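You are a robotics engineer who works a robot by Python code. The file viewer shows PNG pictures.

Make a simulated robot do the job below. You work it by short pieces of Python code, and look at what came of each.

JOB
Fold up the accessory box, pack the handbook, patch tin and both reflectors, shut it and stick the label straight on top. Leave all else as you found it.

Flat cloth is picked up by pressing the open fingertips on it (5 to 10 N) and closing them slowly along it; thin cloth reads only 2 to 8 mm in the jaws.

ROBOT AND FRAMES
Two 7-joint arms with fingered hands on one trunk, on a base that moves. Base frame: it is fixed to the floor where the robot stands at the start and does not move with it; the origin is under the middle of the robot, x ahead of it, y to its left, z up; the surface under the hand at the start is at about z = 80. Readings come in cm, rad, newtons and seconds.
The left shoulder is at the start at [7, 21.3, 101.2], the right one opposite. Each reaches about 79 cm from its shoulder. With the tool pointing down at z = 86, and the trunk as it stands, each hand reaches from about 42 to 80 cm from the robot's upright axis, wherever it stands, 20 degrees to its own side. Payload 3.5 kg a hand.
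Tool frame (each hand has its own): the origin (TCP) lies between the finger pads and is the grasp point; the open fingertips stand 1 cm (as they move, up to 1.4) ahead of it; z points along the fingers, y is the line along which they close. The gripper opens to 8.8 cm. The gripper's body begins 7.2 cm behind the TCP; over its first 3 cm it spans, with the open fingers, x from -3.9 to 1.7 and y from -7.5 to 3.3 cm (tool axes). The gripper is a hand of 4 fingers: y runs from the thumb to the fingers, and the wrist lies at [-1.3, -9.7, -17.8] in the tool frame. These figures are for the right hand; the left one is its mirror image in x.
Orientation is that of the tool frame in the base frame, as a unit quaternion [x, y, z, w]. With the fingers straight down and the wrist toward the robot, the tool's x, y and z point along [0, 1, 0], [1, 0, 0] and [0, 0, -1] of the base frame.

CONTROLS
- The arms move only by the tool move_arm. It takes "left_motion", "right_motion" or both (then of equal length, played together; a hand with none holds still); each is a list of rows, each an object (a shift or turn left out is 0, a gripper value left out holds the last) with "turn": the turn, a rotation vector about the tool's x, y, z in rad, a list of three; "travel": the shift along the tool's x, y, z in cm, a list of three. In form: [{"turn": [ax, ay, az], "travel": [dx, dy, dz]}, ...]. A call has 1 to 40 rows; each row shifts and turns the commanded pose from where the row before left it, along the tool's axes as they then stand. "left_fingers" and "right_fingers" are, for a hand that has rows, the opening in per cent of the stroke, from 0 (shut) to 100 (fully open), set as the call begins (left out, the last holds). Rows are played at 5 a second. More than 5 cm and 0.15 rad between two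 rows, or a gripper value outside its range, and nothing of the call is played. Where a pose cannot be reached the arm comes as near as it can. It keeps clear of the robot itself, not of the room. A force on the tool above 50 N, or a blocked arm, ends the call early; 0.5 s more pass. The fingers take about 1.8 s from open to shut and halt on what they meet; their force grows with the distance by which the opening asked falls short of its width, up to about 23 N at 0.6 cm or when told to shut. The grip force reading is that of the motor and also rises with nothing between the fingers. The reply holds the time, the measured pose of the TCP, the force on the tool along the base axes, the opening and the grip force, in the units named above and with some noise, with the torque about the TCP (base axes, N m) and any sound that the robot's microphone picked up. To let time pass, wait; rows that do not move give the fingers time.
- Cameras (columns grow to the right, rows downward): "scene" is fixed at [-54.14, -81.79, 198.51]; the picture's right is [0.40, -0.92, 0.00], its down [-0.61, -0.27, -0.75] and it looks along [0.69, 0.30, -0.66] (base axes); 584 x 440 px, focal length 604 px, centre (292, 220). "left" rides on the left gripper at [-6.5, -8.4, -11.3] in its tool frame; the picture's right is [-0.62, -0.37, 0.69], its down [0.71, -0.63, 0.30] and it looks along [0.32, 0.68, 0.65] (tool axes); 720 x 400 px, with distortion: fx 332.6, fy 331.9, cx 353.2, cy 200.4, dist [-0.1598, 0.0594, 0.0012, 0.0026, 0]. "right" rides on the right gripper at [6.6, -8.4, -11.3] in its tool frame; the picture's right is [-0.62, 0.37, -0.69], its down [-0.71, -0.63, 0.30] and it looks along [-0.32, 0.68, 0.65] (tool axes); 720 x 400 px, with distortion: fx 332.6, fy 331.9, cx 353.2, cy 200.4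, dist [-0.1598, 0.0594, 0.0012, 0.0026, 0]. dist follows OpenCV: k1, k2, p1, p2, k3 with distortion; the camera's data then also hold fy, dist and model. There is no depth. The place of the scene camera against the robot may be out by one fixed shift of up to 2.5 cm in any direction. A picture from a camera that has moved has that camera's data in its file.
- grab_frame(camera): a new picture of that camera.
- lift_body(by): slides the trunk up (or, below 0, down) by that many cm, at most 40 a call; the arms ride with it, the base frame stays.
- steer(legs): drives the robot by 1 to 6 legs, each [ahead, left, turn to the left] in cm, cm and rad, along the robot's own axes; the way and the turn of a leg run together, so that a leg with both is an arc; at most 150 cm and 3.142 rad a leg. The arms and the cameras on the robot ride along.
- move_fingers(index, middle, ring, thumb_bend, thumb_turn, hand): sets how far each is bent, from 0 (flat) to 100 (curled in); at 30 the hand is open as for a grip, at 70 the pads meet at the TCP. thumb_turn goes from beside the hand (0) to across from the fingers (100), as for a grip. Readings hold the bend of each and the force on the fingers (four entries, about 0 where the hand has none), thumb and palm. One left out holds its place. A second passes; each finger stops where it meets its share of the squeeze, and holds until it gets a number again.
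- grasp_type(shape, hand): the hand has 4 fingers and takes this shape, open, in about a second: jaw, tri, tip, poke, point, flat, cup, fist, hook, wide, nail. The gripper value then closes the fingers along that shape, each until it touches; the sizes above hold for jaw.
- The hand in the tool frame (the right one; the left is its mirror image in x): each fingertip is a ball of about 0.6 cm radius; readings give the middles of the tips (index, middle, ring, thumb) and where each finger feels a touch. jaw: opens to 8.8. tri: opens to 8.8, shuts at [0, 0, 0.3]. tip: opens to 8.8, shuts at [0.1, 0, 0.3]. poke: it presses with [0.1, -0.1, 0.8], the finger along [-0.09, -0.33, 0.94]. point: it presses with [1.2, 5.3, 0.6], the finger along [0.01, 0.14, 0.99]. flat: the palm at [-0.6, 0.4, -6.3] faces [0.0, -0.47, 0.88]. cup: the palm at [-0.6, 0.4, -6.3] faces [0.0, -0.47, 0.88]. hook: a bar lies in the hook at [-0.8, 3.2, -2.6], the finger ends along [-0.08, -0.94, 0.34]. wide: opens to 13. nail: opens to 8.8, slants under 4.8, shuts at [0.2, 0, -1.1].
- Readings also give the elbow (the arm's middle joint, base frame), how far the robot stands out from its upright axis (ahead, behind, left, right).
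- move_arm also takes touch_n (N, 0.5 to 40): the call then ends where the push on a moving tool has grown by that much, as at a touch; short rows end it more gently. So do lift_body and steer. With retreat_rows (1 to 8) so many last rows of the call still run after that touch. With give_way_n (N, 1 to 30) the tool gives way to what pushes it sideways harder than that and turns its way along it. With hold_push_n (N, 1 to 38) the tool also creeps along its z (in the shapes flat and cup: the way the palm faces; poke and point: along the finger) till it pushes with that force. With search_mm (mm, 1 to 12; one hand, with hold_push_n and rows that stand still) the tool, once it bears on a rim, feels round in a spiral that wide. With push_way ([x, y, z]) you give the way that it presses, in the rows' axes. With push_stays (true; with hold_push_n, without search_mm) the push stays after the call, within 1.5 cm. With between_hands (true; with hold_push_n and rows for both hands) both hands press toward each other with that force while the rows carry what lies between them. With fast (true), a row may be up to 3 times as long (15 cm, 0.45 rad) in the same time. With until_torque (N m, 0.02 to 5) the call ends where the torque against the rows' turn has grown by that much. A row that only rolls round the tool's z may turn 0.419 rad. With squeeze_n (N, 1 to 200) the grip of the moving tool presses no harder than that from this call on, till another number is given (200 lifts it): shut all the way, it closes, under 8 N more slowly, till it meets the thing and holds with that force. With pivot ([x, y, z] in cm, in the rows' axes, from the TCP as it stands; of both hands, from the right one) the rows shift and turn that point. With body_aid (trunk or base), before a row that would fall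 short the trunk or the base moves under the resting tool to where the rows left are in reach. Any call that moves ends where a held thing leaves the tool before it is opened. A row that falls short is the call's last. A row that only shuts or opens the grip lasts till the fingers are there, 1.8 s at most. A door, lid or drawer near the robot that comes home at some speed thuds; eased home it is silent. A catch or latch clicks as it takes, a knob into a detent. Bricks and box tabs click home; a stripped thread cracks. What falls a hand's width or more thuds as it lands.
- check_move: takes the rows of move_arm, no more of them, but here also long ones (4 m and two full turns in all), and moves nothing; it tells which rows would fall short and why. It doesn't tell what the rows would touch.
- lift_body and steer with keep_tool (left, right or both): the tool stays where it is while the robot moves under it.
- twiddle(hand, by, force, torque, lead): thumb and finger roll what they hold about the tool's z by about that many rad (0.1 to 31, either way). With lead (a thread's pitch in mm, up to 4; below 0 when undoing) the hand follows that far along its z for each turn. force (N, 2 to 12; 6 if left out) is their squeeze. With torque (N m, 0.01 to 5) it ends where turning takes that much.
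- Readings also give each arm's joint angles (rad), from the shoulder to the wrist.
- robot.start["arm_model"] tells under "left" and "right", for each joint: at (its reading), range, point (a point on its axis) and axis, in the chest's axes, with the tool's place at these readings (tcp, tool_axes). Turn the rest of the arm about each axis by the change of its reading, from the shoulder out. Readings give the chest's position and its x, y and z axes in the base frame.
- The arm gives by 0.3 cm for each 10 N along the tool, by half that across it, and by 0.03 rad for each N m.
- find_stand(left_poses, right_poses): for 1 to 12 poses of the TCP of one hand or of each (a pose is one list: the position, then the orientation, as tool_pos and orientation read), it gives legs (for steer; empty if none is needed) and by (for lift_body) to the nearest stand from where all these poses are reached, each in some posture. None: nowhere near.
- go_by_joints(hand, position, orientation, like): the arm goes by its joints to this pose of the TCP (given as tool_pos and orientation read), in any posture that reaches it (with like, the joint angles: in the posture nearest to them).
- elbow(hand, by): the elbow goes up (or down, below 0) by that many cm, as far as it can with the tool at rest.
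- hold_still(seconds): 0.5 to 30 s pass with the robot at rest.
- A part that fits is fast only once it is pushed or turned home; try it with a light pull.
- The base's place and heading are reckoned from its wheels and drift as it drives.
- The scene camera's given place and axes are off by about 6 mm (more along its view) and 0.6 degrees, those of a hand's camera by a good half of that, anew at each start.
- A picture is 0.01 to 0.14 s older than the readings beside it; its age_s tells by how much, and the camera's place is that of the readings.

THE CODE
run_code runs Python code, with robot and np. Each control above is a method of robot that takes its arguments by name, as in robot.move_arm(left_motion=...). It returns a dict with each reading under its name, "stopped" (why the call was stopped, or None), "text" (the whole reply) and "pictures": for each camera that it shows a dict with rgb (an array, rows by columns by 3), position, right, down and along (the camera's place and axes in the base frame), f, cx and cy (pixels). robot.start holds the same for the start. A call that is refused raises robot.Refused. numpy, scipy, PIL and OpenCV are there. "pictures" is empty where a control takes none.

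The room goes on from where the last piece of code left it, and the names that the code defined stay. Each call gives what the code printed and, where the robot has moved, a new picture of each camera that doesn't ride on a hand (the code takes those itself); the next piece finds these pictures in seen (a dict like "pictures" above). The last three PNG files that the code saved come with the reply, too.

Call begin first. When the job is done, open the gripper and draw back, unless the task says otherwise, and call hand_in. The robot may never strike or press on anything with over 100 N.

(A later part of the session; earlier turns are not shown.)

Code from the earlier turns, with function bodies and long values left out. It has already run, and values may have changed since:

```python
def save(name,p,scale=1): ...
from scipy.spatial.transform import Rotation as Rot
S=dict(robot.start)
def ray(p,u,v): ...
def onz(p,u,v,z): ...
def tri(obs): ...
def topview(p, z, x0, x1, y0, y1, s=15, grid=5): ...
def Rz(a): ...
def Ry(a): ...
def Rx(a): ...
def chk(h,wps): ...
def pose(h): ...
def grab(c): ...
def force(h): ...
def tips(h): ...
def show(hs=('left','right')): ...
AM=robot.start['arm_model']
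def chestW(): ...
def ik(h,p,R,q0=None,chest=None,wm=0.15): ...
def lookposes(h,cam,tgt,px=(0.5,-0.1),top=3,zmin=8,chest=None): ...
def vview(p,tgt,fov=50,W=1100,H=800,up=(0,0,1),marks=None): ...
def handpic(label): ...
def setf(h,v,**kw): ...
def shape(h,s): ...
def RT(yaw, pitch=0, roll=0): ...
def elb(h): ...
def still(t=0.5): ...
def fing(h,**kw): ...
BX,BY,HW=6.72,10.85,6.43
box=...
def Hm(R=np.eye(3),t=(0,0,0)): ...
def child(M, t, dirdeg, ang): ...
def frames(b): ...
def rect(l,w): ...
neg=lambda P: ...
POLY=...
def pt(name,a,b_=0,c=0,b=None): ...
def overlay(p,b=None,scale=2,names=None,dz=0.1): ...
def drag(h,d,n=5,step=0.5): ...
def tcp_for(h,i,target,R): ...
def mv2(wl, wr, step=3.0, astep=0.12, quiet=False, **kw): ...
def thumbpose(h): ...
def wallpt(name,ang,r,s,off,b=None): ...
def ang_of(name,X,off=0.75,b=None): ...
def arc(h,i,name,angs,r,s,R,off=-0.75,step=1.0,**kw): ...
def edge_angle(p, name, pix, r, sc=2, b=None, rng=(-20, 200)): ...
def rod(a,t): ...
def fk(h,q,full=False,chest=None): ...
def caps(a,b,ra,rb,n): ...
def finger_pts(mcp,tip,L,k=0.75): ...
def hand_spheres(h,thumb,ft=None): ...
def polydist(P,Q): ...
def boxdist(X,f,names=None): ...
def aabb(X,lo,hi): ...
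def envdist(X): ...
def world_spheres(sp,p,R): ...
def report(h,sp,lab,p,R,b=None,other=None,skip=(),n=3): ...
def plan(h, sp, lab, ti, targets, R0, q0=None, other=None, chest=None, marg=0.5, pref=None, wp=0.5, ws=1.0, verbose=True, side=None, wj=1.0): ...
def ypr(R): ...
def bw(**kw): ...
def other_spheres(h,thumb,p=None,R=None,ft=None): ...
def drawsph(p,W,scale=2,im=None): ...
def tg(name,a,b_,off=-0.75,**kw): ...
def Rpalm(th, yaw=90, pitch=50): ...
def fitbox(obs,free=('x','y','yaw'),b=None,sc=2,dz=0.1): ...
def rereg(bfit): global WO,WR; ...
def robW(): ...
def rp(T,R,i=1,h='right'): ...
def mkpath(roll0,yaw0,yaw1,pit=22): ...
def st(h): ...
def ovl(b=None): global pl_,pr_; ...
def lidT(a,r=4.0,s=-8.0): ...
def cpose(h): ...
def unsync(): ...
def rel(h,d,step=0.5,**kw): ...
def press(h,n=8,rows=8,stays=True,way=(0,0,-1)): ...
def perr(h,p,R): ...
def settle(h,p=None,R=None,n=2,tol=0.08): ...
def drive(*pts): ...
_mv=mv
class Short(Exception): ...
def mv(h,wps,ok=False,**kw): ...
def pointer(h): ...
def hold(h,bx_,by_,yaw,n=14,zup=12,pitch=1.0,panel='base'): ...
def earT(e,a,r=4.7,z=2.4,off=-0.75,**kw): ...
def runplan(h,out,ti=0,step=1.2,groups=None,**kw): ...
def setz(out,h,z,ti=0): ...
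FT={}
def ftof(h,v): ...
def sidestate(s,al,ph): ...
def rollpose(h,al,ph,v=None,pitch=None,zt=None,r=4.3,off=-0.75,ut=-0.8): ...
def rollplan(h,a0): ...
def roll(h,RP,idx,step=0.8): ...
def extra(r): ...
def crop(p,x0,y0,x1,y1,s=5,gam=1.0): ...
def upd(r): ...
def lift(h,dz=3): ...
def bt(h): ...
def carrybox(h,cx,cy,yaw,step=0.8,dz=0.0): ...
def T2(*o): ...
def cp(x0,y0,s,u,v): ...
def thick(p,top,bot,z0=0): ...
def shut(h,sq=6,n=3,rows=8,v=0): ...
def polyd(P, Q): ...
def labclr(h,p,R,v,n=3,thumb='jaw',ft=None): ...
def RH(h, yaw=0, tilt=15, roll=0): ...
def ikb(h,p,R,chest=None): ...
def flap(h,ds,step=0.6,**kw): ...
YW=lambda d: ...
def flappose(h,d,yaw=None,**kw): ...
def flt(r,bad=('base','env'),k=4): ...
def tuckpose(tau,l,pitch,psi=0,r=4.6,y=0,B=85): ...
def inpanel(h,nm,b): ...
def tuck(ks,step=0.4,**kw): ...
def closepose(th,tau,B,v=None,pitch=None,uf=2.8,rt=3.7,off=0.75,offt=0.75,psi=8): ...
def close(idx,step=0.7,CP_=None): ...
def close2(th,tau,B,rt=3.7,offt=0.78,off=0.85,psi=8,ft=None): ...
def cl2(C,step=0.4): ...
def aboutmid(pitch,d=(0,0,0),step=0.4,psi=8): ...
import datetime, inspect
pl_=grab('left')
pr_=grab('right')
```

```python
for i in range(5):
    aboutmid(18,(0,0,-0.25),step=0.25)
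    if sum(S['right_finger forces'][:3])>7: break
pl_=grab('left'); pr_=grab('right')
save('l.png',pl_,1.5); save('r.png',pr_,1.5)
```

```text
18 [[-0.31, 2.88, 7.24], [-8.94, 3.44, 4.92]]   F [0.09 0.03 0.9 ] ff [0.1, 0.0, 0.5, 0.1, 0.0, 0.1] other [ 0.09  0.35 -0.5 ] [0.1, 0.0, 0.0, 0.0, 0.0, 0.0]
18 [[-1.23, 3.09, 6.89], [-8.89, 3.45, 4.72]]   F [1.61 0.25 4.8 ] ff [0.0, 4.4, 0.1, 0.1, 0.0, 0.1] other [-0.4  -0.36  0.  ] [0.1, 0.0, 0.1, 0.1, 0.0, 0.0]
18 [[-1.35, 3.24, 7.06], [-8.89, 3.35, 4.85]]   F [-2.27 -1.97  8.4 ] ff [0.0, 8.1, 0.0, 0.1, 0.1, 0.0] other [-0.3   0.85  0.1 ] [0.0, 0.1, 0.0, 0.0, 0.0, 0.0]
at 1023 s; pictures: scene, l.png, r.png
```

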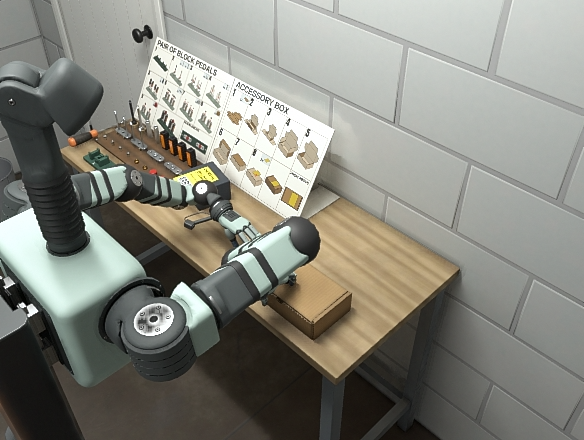

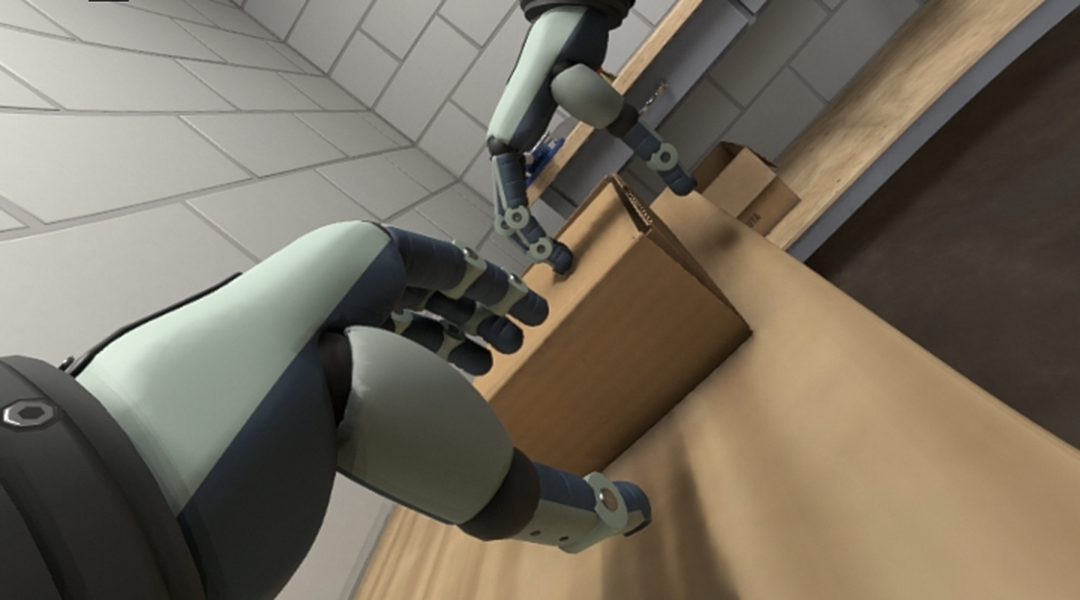

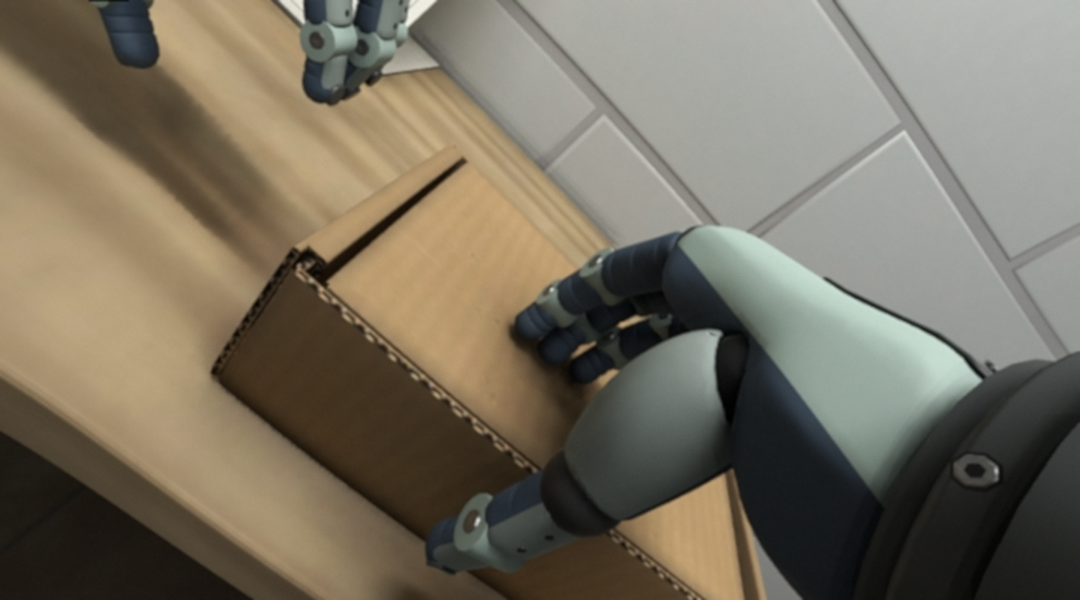

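```python
still(1.0)
for dz in (0.5,0.6,0.9,1.5):
    aboutmid(18,(0,0,dz),step=0.3)
still(1.0)
pl_=grab('left'); pr_=grab('right')
save('l.png',pl_,2); save('r.png',pr_,2)
```

```text
18 [[-0.75, 2.87, 7.03], [-8.88, 3.45, 5.0]]   F [-0.53  1.19  0.  ] ff [0.0, 0.1, 0.0, 0.0, 0.0, 0.0] other [-0.76  0.05 -0.2 ] [0.0, 0.1, 0.0, 0.0, 0.1, 0.0]
18 [[-1.28, 3.14, 7.73], [-8.94, 3.38, 5.59]]   F [-0.53 -0.61  0.1 ] ff [0.0, 0.0, 0.1, 0.0, 0.1, 0.1] other [-0.33  0.63  0.8 ] [0.0, 0.0, 0.0, 0.1, 0.0, 0.1]
18 [[-1.16, 2.99, 8.59], [-8.83, 3.23, 6.47]]   F [0.81 0.39 1.2 ] ff [0.1, 0.0, 0.0, 0.0, 0.1, 0.0] other [ 0.55 -0.65  0.  ] [0.0, 0.0, 0.0, 0.1, 0.0, 0.1]
18 [[-1.12, 3.17, 10.08], [-8.78, 3.41, 7.96]]   F [0.18 0.38 0.1 ] ff [0.0, 0.0, 0.1, 0.0, 0.1, 0.0] other [ 0.77 -0.68 -0.4 ] [0.0, 0.1, 0.0, 0.1, 0.0, 0.1]
at 1029 s; pictures: scene, l.png, r.png
```

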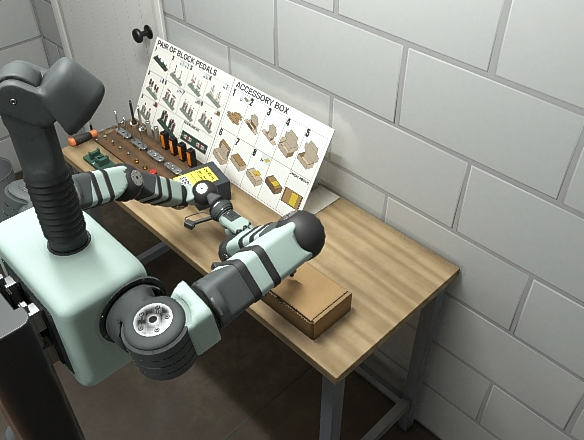

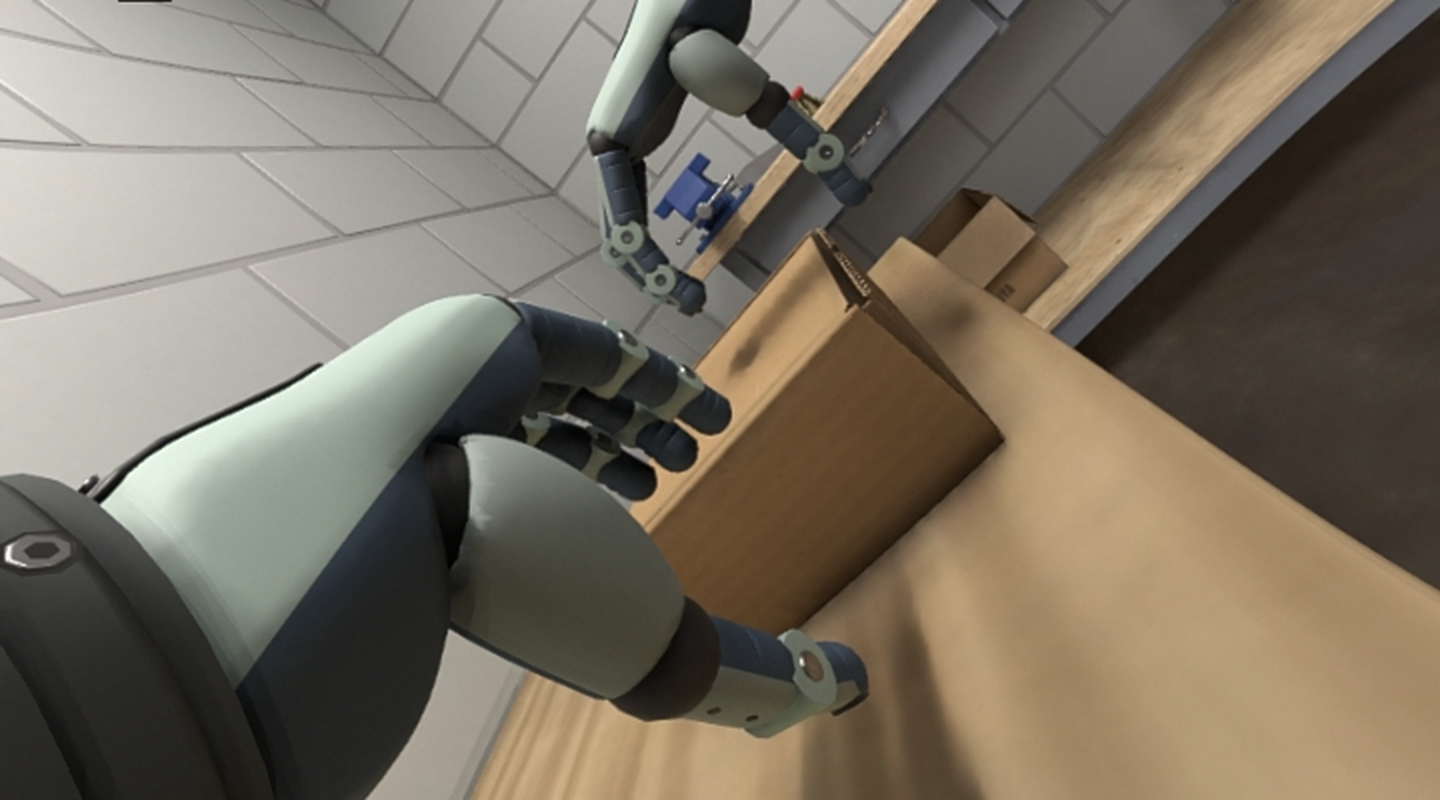

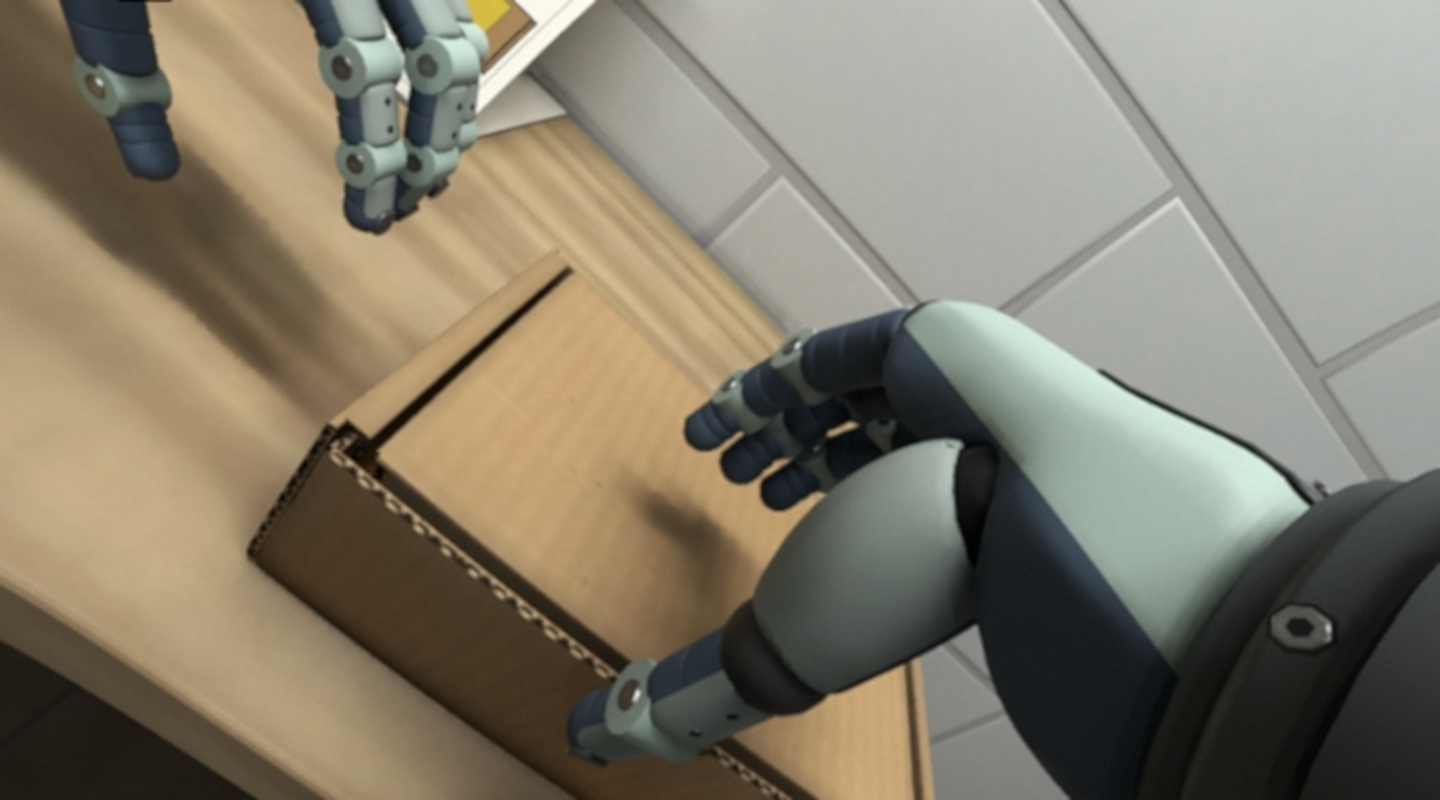

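```python
save('a.png',crop(pl_,760,200,1040,480,s=7,gam=0.8)); save('b.png',crop(pr_,220,220,660,620,s=5,gam=0.8))
print(POLY); print(BX,BY,HW)
b2=dict(box); b2['c']=box['c']+[1,0,0]; b2.update(lid=95,T=85)
save('c.png',overlay(pr_,b2,names=['base','F','B','L','L2','R2','lid']))
```

```text
{'base': [(-6.72, -10.85), (6.72, -10.85), (6.72, 10.85), (-6.72, 10.85)], 'F': [(0, -10.55), (6.43, -10.55), (6.43, -1.1), (5.45, -0.5), (5.45, 0.5), (6.43, 1.1), (6.43, 10.55), (0, 10.55)], 'B': [(0, -10.55), (6.43, -10.55), (6.43, 10.55), (0, 10.55)], 'FL': [(0, 0.2), (6.25, 0.2), (6.25, 4.6), (3.9, 5.95), (0, 6.2)], 'FR': [(0, -0.2), (6.25, -0.2), (6.25, -4.6), (3.9, -5.95), (0, -6.2)], 'BL': [(0, -0.2), (6.25, -0.2), (6.25, -4.6), (3.9, -5.95), (0, -6.2)], 'BR': [(0, 0.2), (6.25, 0.2), (6.25, 4.6), (3.9, 5.95), (0, 6.2)], 'L': [(0, -6.75), (6.4, -6.75), (6.4, 6.75), (0, 6.75)], 'R': [(0, -6.75), (6.4, -6.75), (6.4, 6.75), (0, 6.75)], 'L2': [(0, -6.5), (0.8, -6.5), (0.8, 6.5), (0, 6.5)], 'R2': [(0, -6.5), (0.8, -6.5), (0.8, 6.5), (0, 6.5)], 'L3': [(0, -6.45), (6.2, -6.15), (6.2, -4.8), (6.5, -4.7), (6.5, -2.3), (6.2, -2.2), (6.2, 2.2), (6.5, 2.3), (6.5, 4.7), (6.2, 4.8), (6.2, 6.15), (0, 6.45)], 'R3': [(0, -6.45), (6.2, -6.15), (6.2, -4.8), (6.5, -4.7), (6.5, -2.3), (6.2, -2.2), (6.2, 2.2), (6.5, 2.3), (6.5, 4.7), (6.2, 4.8), (6.2, 6.15), (0, 6.45)], 'lid': [(0, -9.75), (12.95, -9.75), (12.95, 9.75), (0, 9.75)], 'T': [(0, -9.25), (4, -9.25), (5.3, -8.7), (5.9, -7.3), (5.9, 7.3), (5.3, 8.7), (4, 9.25), (0, 9.25)], 'DL': [(0, -0.2), (1.3, -0.45), (2.6, -1.5), (4.2, -3.4), (5.55, -5.6), (5.55, -10.2), (0, -12.3)], 'DR': [(0, 0.2), (1.3, 0.45), (2.6, 1.5), (4.2, 3.4), (5.55, 5.6), (5.55, 10.2), (0, 12.3)]}
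6.72 10.85 6.43
at 1029 s; pictures: a.png, b.png, c.png
```

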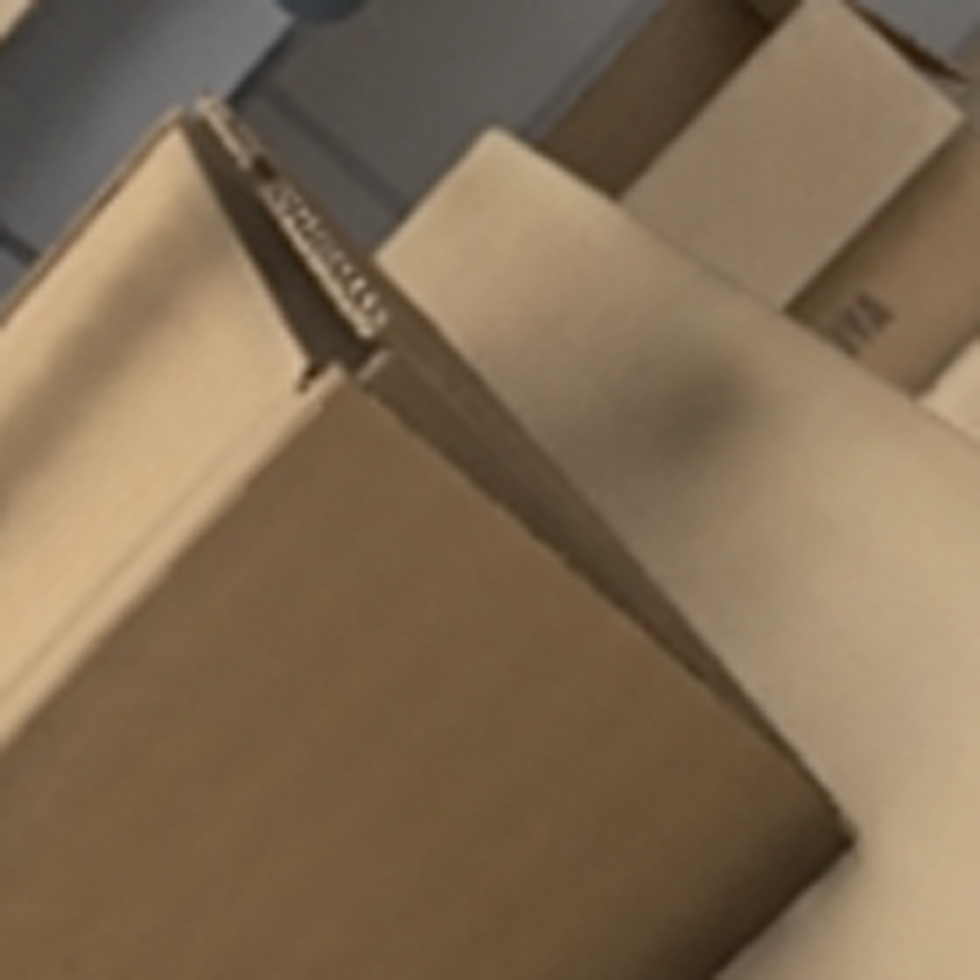

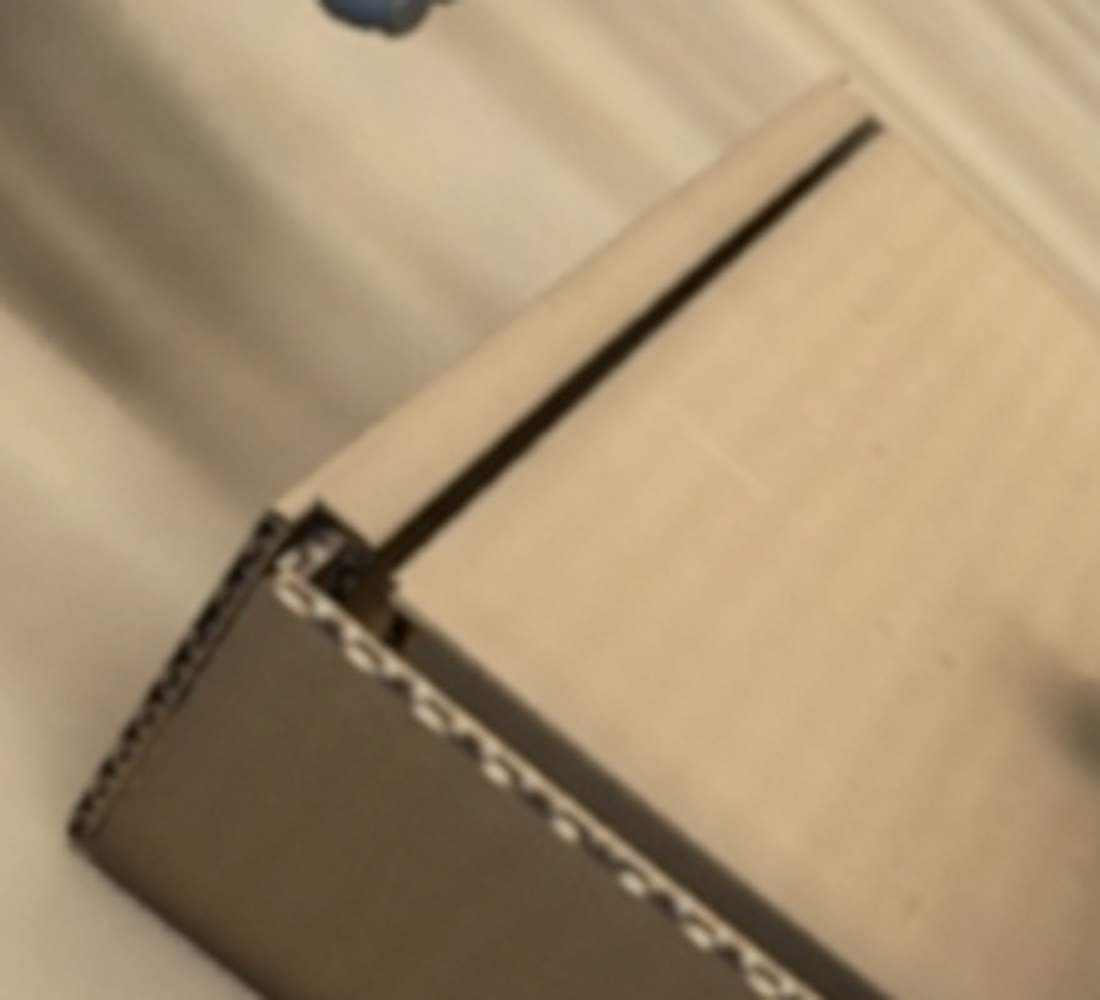

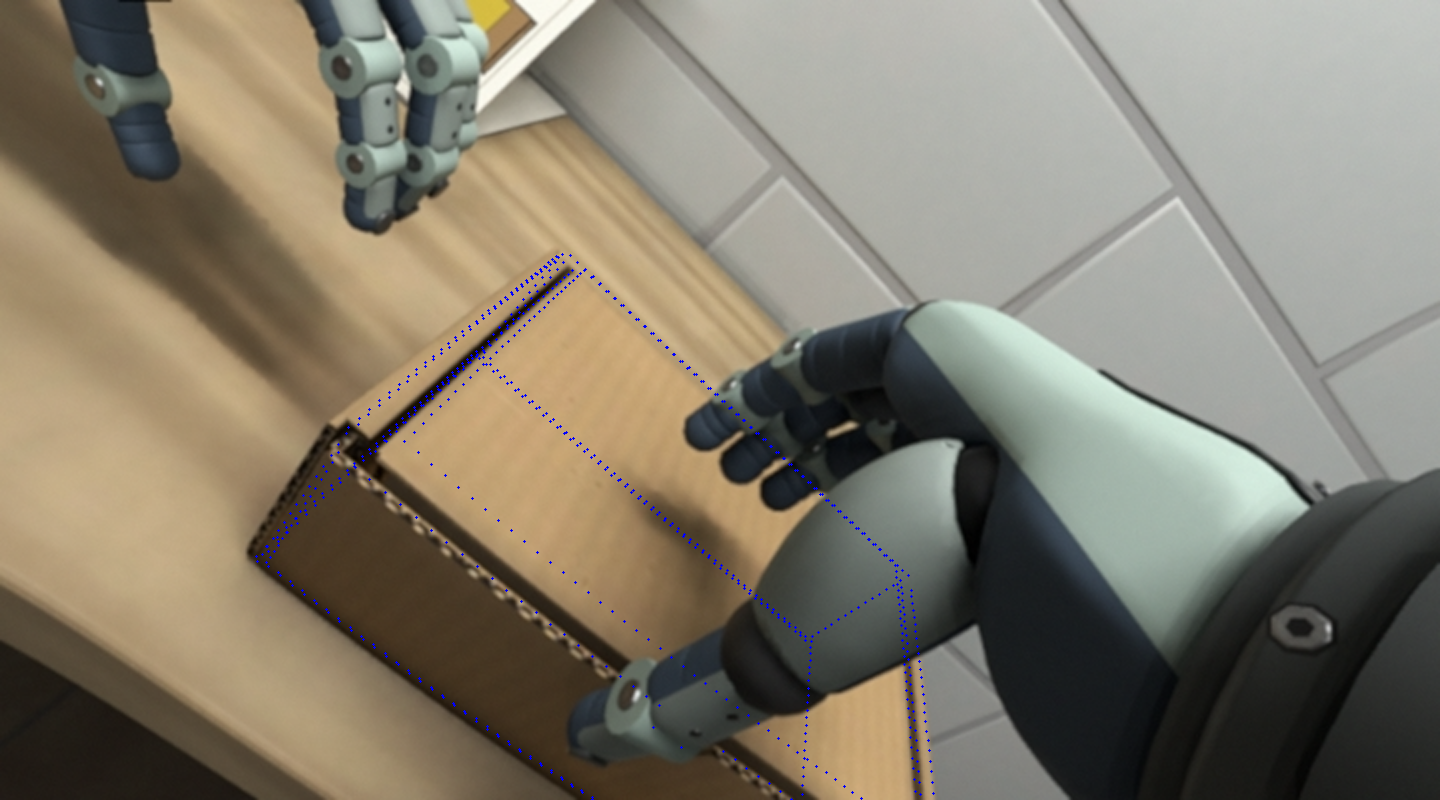

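```python
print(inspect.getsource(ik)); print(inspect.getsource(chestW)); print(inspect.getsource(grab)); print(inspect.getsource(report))
am=robot.start['arm_model']
for h in ('left','right'):
    j=am[h]['joints'] if isinstance(am[h],dict) and 'joints' in am[h] else am[h]
    print(h,j)
print(FT); show()
print(chestW())
```

```text
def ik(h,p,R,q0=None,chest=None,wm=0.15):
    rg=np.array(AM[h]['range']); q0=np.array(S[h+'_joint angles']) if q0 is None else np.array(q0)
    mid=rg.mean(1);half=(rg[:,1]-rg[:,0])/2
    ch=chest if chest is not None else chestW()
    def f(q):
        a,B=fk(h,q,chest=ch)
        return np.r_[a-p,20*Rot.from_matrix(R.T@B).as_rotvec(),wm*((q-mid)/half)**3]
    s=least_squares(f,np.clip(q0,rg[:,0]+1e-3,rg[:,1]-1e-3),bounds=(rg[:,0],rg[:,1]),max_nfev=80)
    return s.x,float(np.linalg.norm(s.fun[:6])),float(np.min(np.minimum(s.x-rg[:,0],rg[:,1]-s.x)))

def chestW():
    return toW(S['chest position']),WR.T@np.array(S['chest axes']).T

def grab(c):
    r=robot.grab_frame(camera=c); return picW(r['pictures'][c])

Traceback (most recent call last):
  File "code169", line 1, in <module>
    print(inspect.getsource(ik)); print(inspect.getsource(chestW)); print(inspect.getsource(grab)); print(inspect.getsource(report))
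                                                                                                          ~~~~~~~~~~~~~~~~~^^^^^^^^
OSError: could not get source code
at 1029 s; pictures: none, as the robot has not moved
```

```python
print(AM['left']['range']); print(FT); show(); print(chestW())
def RU(yaw,dn=0,roll=0):
    # palm up: thumb on top, fingers below; dn>0 points the tool down
    R0=np.array([[0,-1,0],[0,0,-1],[1,0,0]],float).T
    return Rz(yaw)@Ry(dn)@Rx(roll)@R0
print(RU(0,10))
def chest_at(x,y,hd,z=None):
    c,A=chestW(); rx,ry,rh=robW(); d=Rz(-rh)@(c-[rx,ry,0]); c2=np.array([x,y,0])+Rz(hd)@d
    if z is not None: c2[2]=z
    return c2,Rz(hd-rh)@A
def ikm(h,p,R,chest,n=10,seed=0):
    rg=np.array(AM[h]['range']); rs=np.random.RandomState(seed); out=[]
    for i in range(n):
        q0=rg[:,0]+(rg[:,1]-rg[:,0])*(0.2+0.6*rs.rand(7))
        q,e,m=ik(h,np.array(p,float),R,q0=q0,chest=chest)
        out.append((round(e,1),-m,q))
    out.sort(key=lambda t:(t[0],t[1])); return out[0][2],out[0][0],-out[0][1]
import time
t=time.time()
for name,p,yw in (('disp',(0.7,52,7.3),-15),('box',(-9,-3,9),-2)):
  for dn in (0,15):
    for ry in ((20,35) if name=='disp' else (-25,-10,6)):
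        q,e,m=ikm('left',p,RU(yw,dn),chest_at(-58.7,ry,-2.6),n=4)
        print(name,dn,ry,q.round(2),e,round(m,2))
print(time.time()-t)
```

```text
[[-1.15192, 2.96706], [-0.40143, 2.56563], [-2.56563, 2.56563], [0.03491, 2.51327], [-1.46608, 1.46608], [-2.00713, 2.00713], [-3.00197, 3.00197]]
{100: array([[-0.52,  4.95,  0.15],
       [ 0.88,  4.86,  0.31],
       [ 2.35,  4.98,  0.02],
       [ 0.03, -5.04,  0.08]]), 85: array([[-0.58,  4.34,  0.28],
       [ 0.85,  4.44,  0.24],
       [ 2.27,  4.42,  0.04],
       [-0.03, -4.37,  0.25]]), 70: array([[-0.44,  3.72,  0.42],
       [ 0.89,  3.69,  0.34],
       [ 2.34,  3.68, -0.01],
       [ 0.04, -3.71,  0.29]]), 60: array([[-0.56,  3.19,  0.42],
       [ 0.87,  3.17,  0.36],
       [ 2.4 ,  3.31,  0.  ],
       [ 0.01, -3.3 ,  0.31]]), 50: array([[-0.58,  2.82,  0.37],
       [ 0.92,  2.86,  0.26],
       [ 2.27,  2.82,  0.08],
       [-0.12, -2.76,  0.18]]), 40: array([[-0.5 ,  2.27,  0.27],
       [ 0.84,  2.47,  0.32],
       [ 2.26,  2.41,  0.01],
       [ 0.03, -2.38,  0.16]]), 30: array([[-0.53,  1.92,  0.29],
       [ 0.94,  1.91,  0.29],
       [ 2.38,  1.91, -0.08],
       [ 0.03, -1.94,  0.26]]), 20: array([[-0.51,  1.47,  0.36],
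       [ 0.86,  1.53,  0.41],
       [ 2.22,  1.47,  0.03],
       [-0.02, -1.61,  0.21]]), 10: array([[-0.59,  1.  ,  0.42],
       [ 0.95,  0.98,  0.34],
       [ 2.26,  1.03,  0.01],
       [ 0.02, -0.99,  0.32]]), 5: array([[-0.49,  0.77,  0.29],
       [ 0.96,  0.76,  0.39],
       [ 2.35,  0.97, -0.02],
       [ 0.01, -0.86,  0.25]])}
  left p [-5.64 17.01  6.81] F [ 0.37  0.77 -0.8 ] w 6.32 ff [0.1, 0.1, 0.0, 0.1, 0.1, 0.0] j [ 1.18  0.45  0.66  0.59 -1.22 -0.96 -1.13]
  right p [-9.43  2.99  9.74] F [-0.13  0.06  0.  ] w 6.27 ff [0.0, 0.0, 0.0, 0.0, 0.0, 0.0] j [1.71 0.08 0.87 1.93 0.95 1.06 0.25]
(array([-58.02,   6.62,  42.82]), array([[ 1.  ,  0.05,  0.  ],
       [-0.05,  1.  ,  0.  ],
       [-0.  , -0.  ,  1.  ]]))
[[ 0.   -0.17  0.98]
 [-1.    0.    0.  ]
 [ 0.   -0.98 -0.17]]
disp 0 20 [ 1.4   1.1   0.86  1.64 -0.22  0.32  1.65] 0.0 0.88
disp 0 35 [ 1.19  0.85  1.2   1.75 -0.07  0.7   1.63] 0.0 0.77
disp 15 20 [1.41 1.11 1.15 1.64 0.35 0.27 1.74] 0.0 0.88
disp 15 35 [1.28 0.81 1.37 1.72 0.55 0.61 1.96] 0.0 0.8
box 0 -25 [ 1.17  1.01  0.96  2.12 -0.57  1.06  1.4 ] 0.0 0.4
box 0 -10 [ 1.06  0.53  1.11  1.97 -0.64  1.42  1.34] 0.0 0.54
box 0 6 [ 0.91  0.04  1.36  1.54 -0.46  1.51  1.33] 0.0 0.44
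box 15 -25 [1.19 1.03 1.44 2.13 0.75 0.94 2.3 ] 0.0 0.38
box 15 -10 [ 0.44  0.42  1.99  1.98 -0.75  1.5   0.45] 0.0 0.51
box 15 6 [ 0.66  0.    1.79  1.56 -0.45  1.56  0.91] 0.0 0.41
8.6652352809906
at 1029 s; pictures: none, as the robot has not moved
```

```python
box['c']=box['c']+[0.9,0,0]; box.update(lid=95,T=85)
unsync()
p,R=pose('right'); mv('right',[(p+[-1,0,10],R),(np.array([-14,-14,22.]),RT(0,25))],step=2.5)
p,R=pose('left'); mv('left',[(p+[0,2,8],R),(np.array([-10,30,24.]),RT(-50,45))],step=2.5)
for dn in (0,15):
    q,e,m=ikm('left',(0.7,52,7.3),RU(-15,dn),chestW(),n=4); print(dn,q.round(2),e,round(m,2))
print(chk('left',[(np.array([-12,45,24.]),RU(-15,20,-90)),(np.array([-12,52,20.]),RU(-15,15))]))
print(chk('left',[(np.array([-12,45,24.]),RU(-15,20,90)),(np.array([-12,52,20.]),RU(-15,15))]))
print(Rot.from_matrix(pose('left')[1].T@RU(-15,20,-90)).as_rotvec(),Rot.from_matrix(pose('left')[1].T@RU(-15,20,90)).as_rotvec())
ovl()
```

```text
right p [-13.94 -14.18  21.99] F [-0.21 -0.6   0.5 ] w 6.27 ff [0.0, 0.1, 0.0, 0.1, 0.0, 0.1] j [ 2.18  0.7   0.69  2.52  0.86  1.16 -0.09]
  left p [-10.28  30.    24.23] F [-0.7   0.18  0.1 ] w 6.32 ff [0.0, 0.0, 0.0, 0.0, 0.0, 0.0] j [ 2.29  0.9  -0.33  1.95 -1.19 -0.19 -1.54]
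0 [ 1.22  1.23  1.07  1.27 -0.19 -0.14  1.6 ] 0.0 1.23
15 [ 1.45  1.21  1.02  1.29  0.25 -0.15  1.59] 0.0 1.21
left hand would fall short: row 2 (row 2: joint 5, 7 at its end (1 is at the shoulder); short by 5.6 cm and 1.1 rad; another posture of the arm reaches the last pose; with body_aid the robot looks for a place from which the rows are in reach)
left fingertips at the last pose, as now bent (base frame): [[51.0, 10.1, 96.4], [50.2, 9.0, 96.5], [49.1, 8.0, 96.5], [52.2, 8.6, 103.7]]
every row is in reach
left fingertips at the last pose, as now bent (base frame): [[51.0, 10.1, 96.4], [50.2, 9.0, 96.5], [49.1, 8.0, 96.5], [52.2, 8.6, 103.7]]
[0.07 0.71 1.18] [-0.77  0.08 -1.83]
at 1035 s; pictures: scene, b.png, c.png
```

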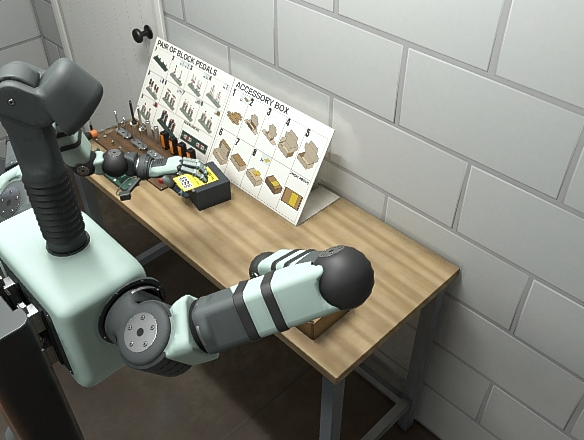

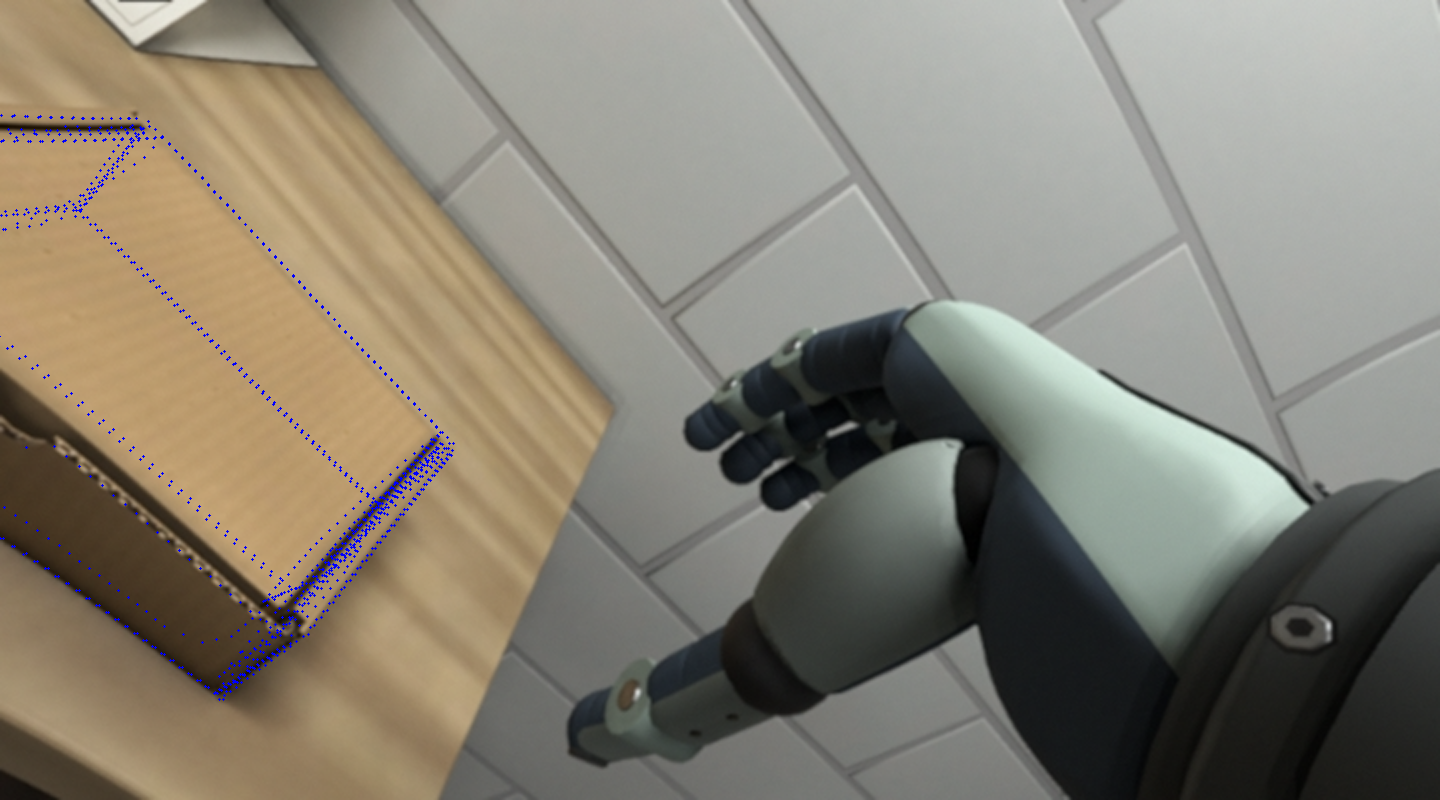

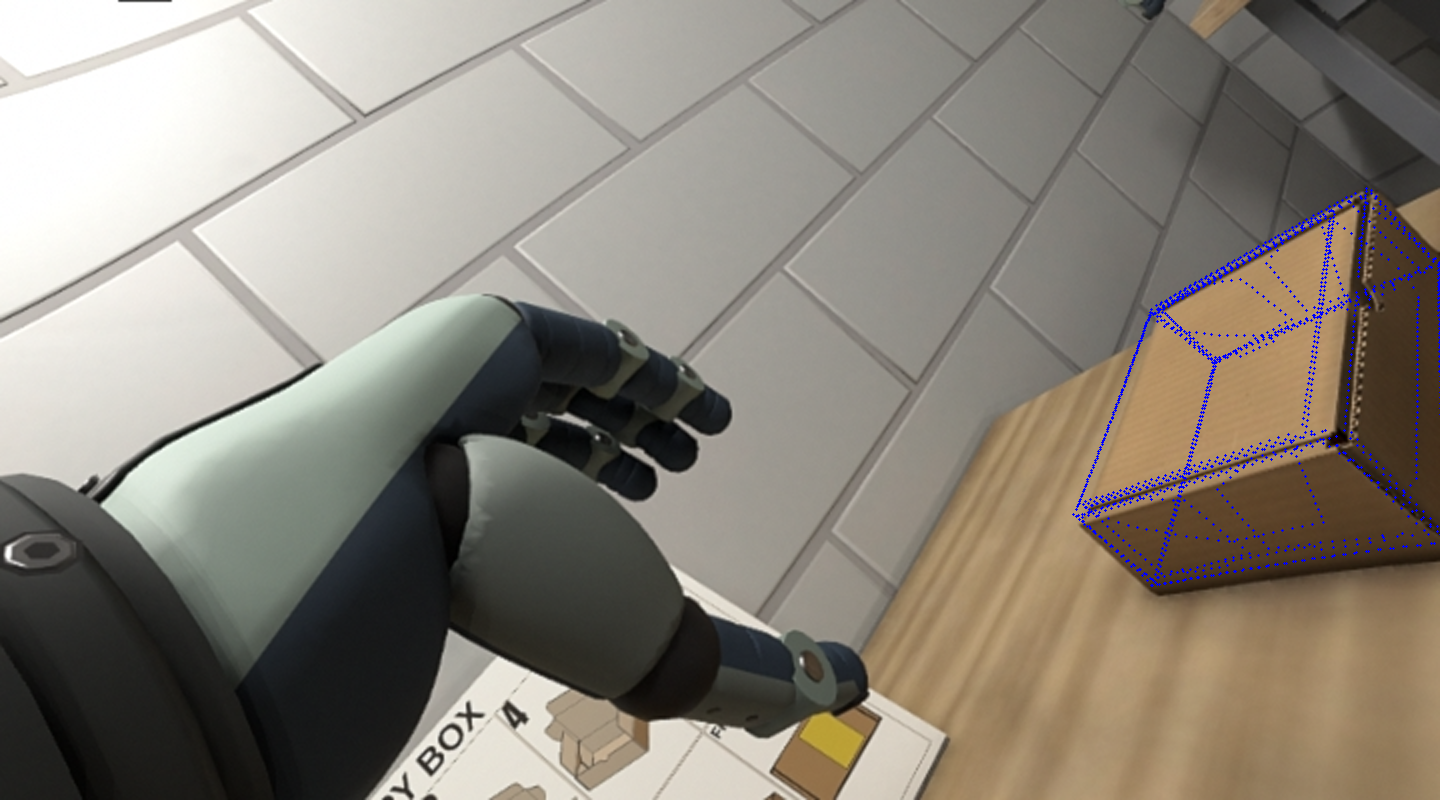

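```python
mv('left',[(np.array([-12,40,24.]),RU(-20,20,90)),(np.array([-10,46,20.]),RU(-15,15))],step=2.5,astep=0.13)
print(elb('left') if 'elb' in globals() else '')
still(0.5)
A1=grab('left'); save('a.png',A1,2)
```

```text
left p [-10.21  46.04  20.24] F [ 0.04 -0.41 -0.4 ] w 6.32 ff [0.0, 0.0, 0.1, 0.0, 0.0, 0.1] j [0.89 1.72 2.04 2.09 0.69 0.12 1.69]
[-49.53  56.87  45.12]
at 1043 s; pictures: scene, a.png
```

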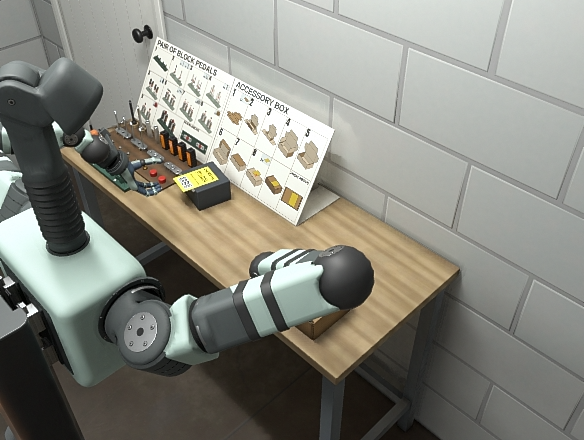

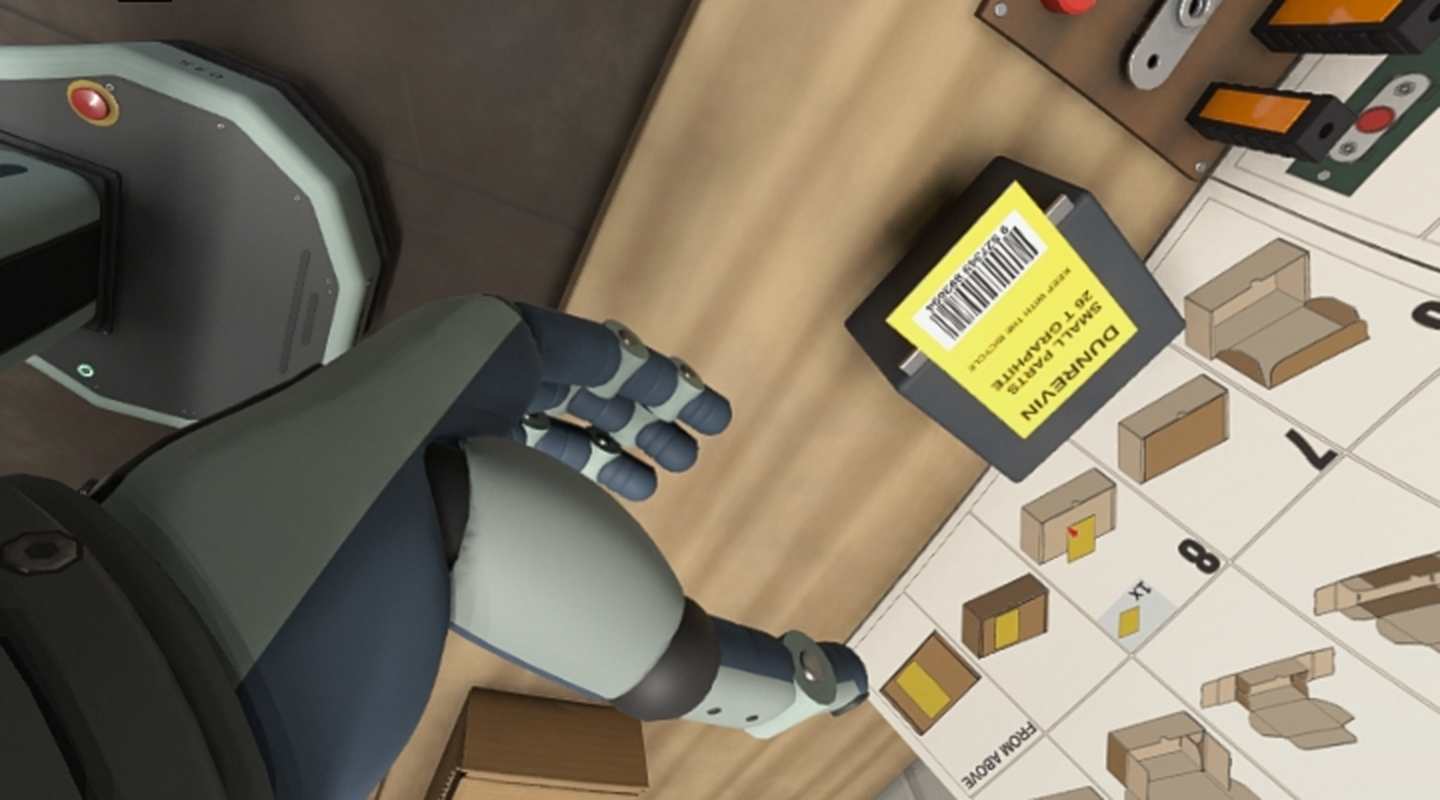

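```python
mv('left',[(np.array([-9,53,17.]),RU(-15,10))],step=2.5); still(0.5); A2=grab('left')
mv('left',[(np.array([-8,55,9.]),RU(-15,5))],step=2.); still(0.5); A3=grab('left')
save('a.png',A2,2); save('b.png',A3,2)
q=vview(A1,onz(A1,1010/2,620/2,5) if False else A1['position']+30*ray(A1,1020/2,610/2),fov=45,W=1200,H=800); save('c.png',q)
```

```text
left p [-9.01 53.04 17.63] F [-0.38  0.18 -0.4 ] w 6.32 ff [0.0, 0.0, 0.0, 0.0, 0.0, 0.0] j [ 0.81  1.74  1.9   1.84  0.38 -0.07  1.5 ]
  left p [-7.98 55.13  9.22] F [ 0.55 -0.65 -0.2 ] w 6.32 ff [0.0, 0.1, 0.0, 0.0, 0.0, 0.0] j [ 0.72  1.56  1.68  1.57  0.   -0.15  1.42]
at 1047 s; pictures: scene, a.png, b.png, c.png
```

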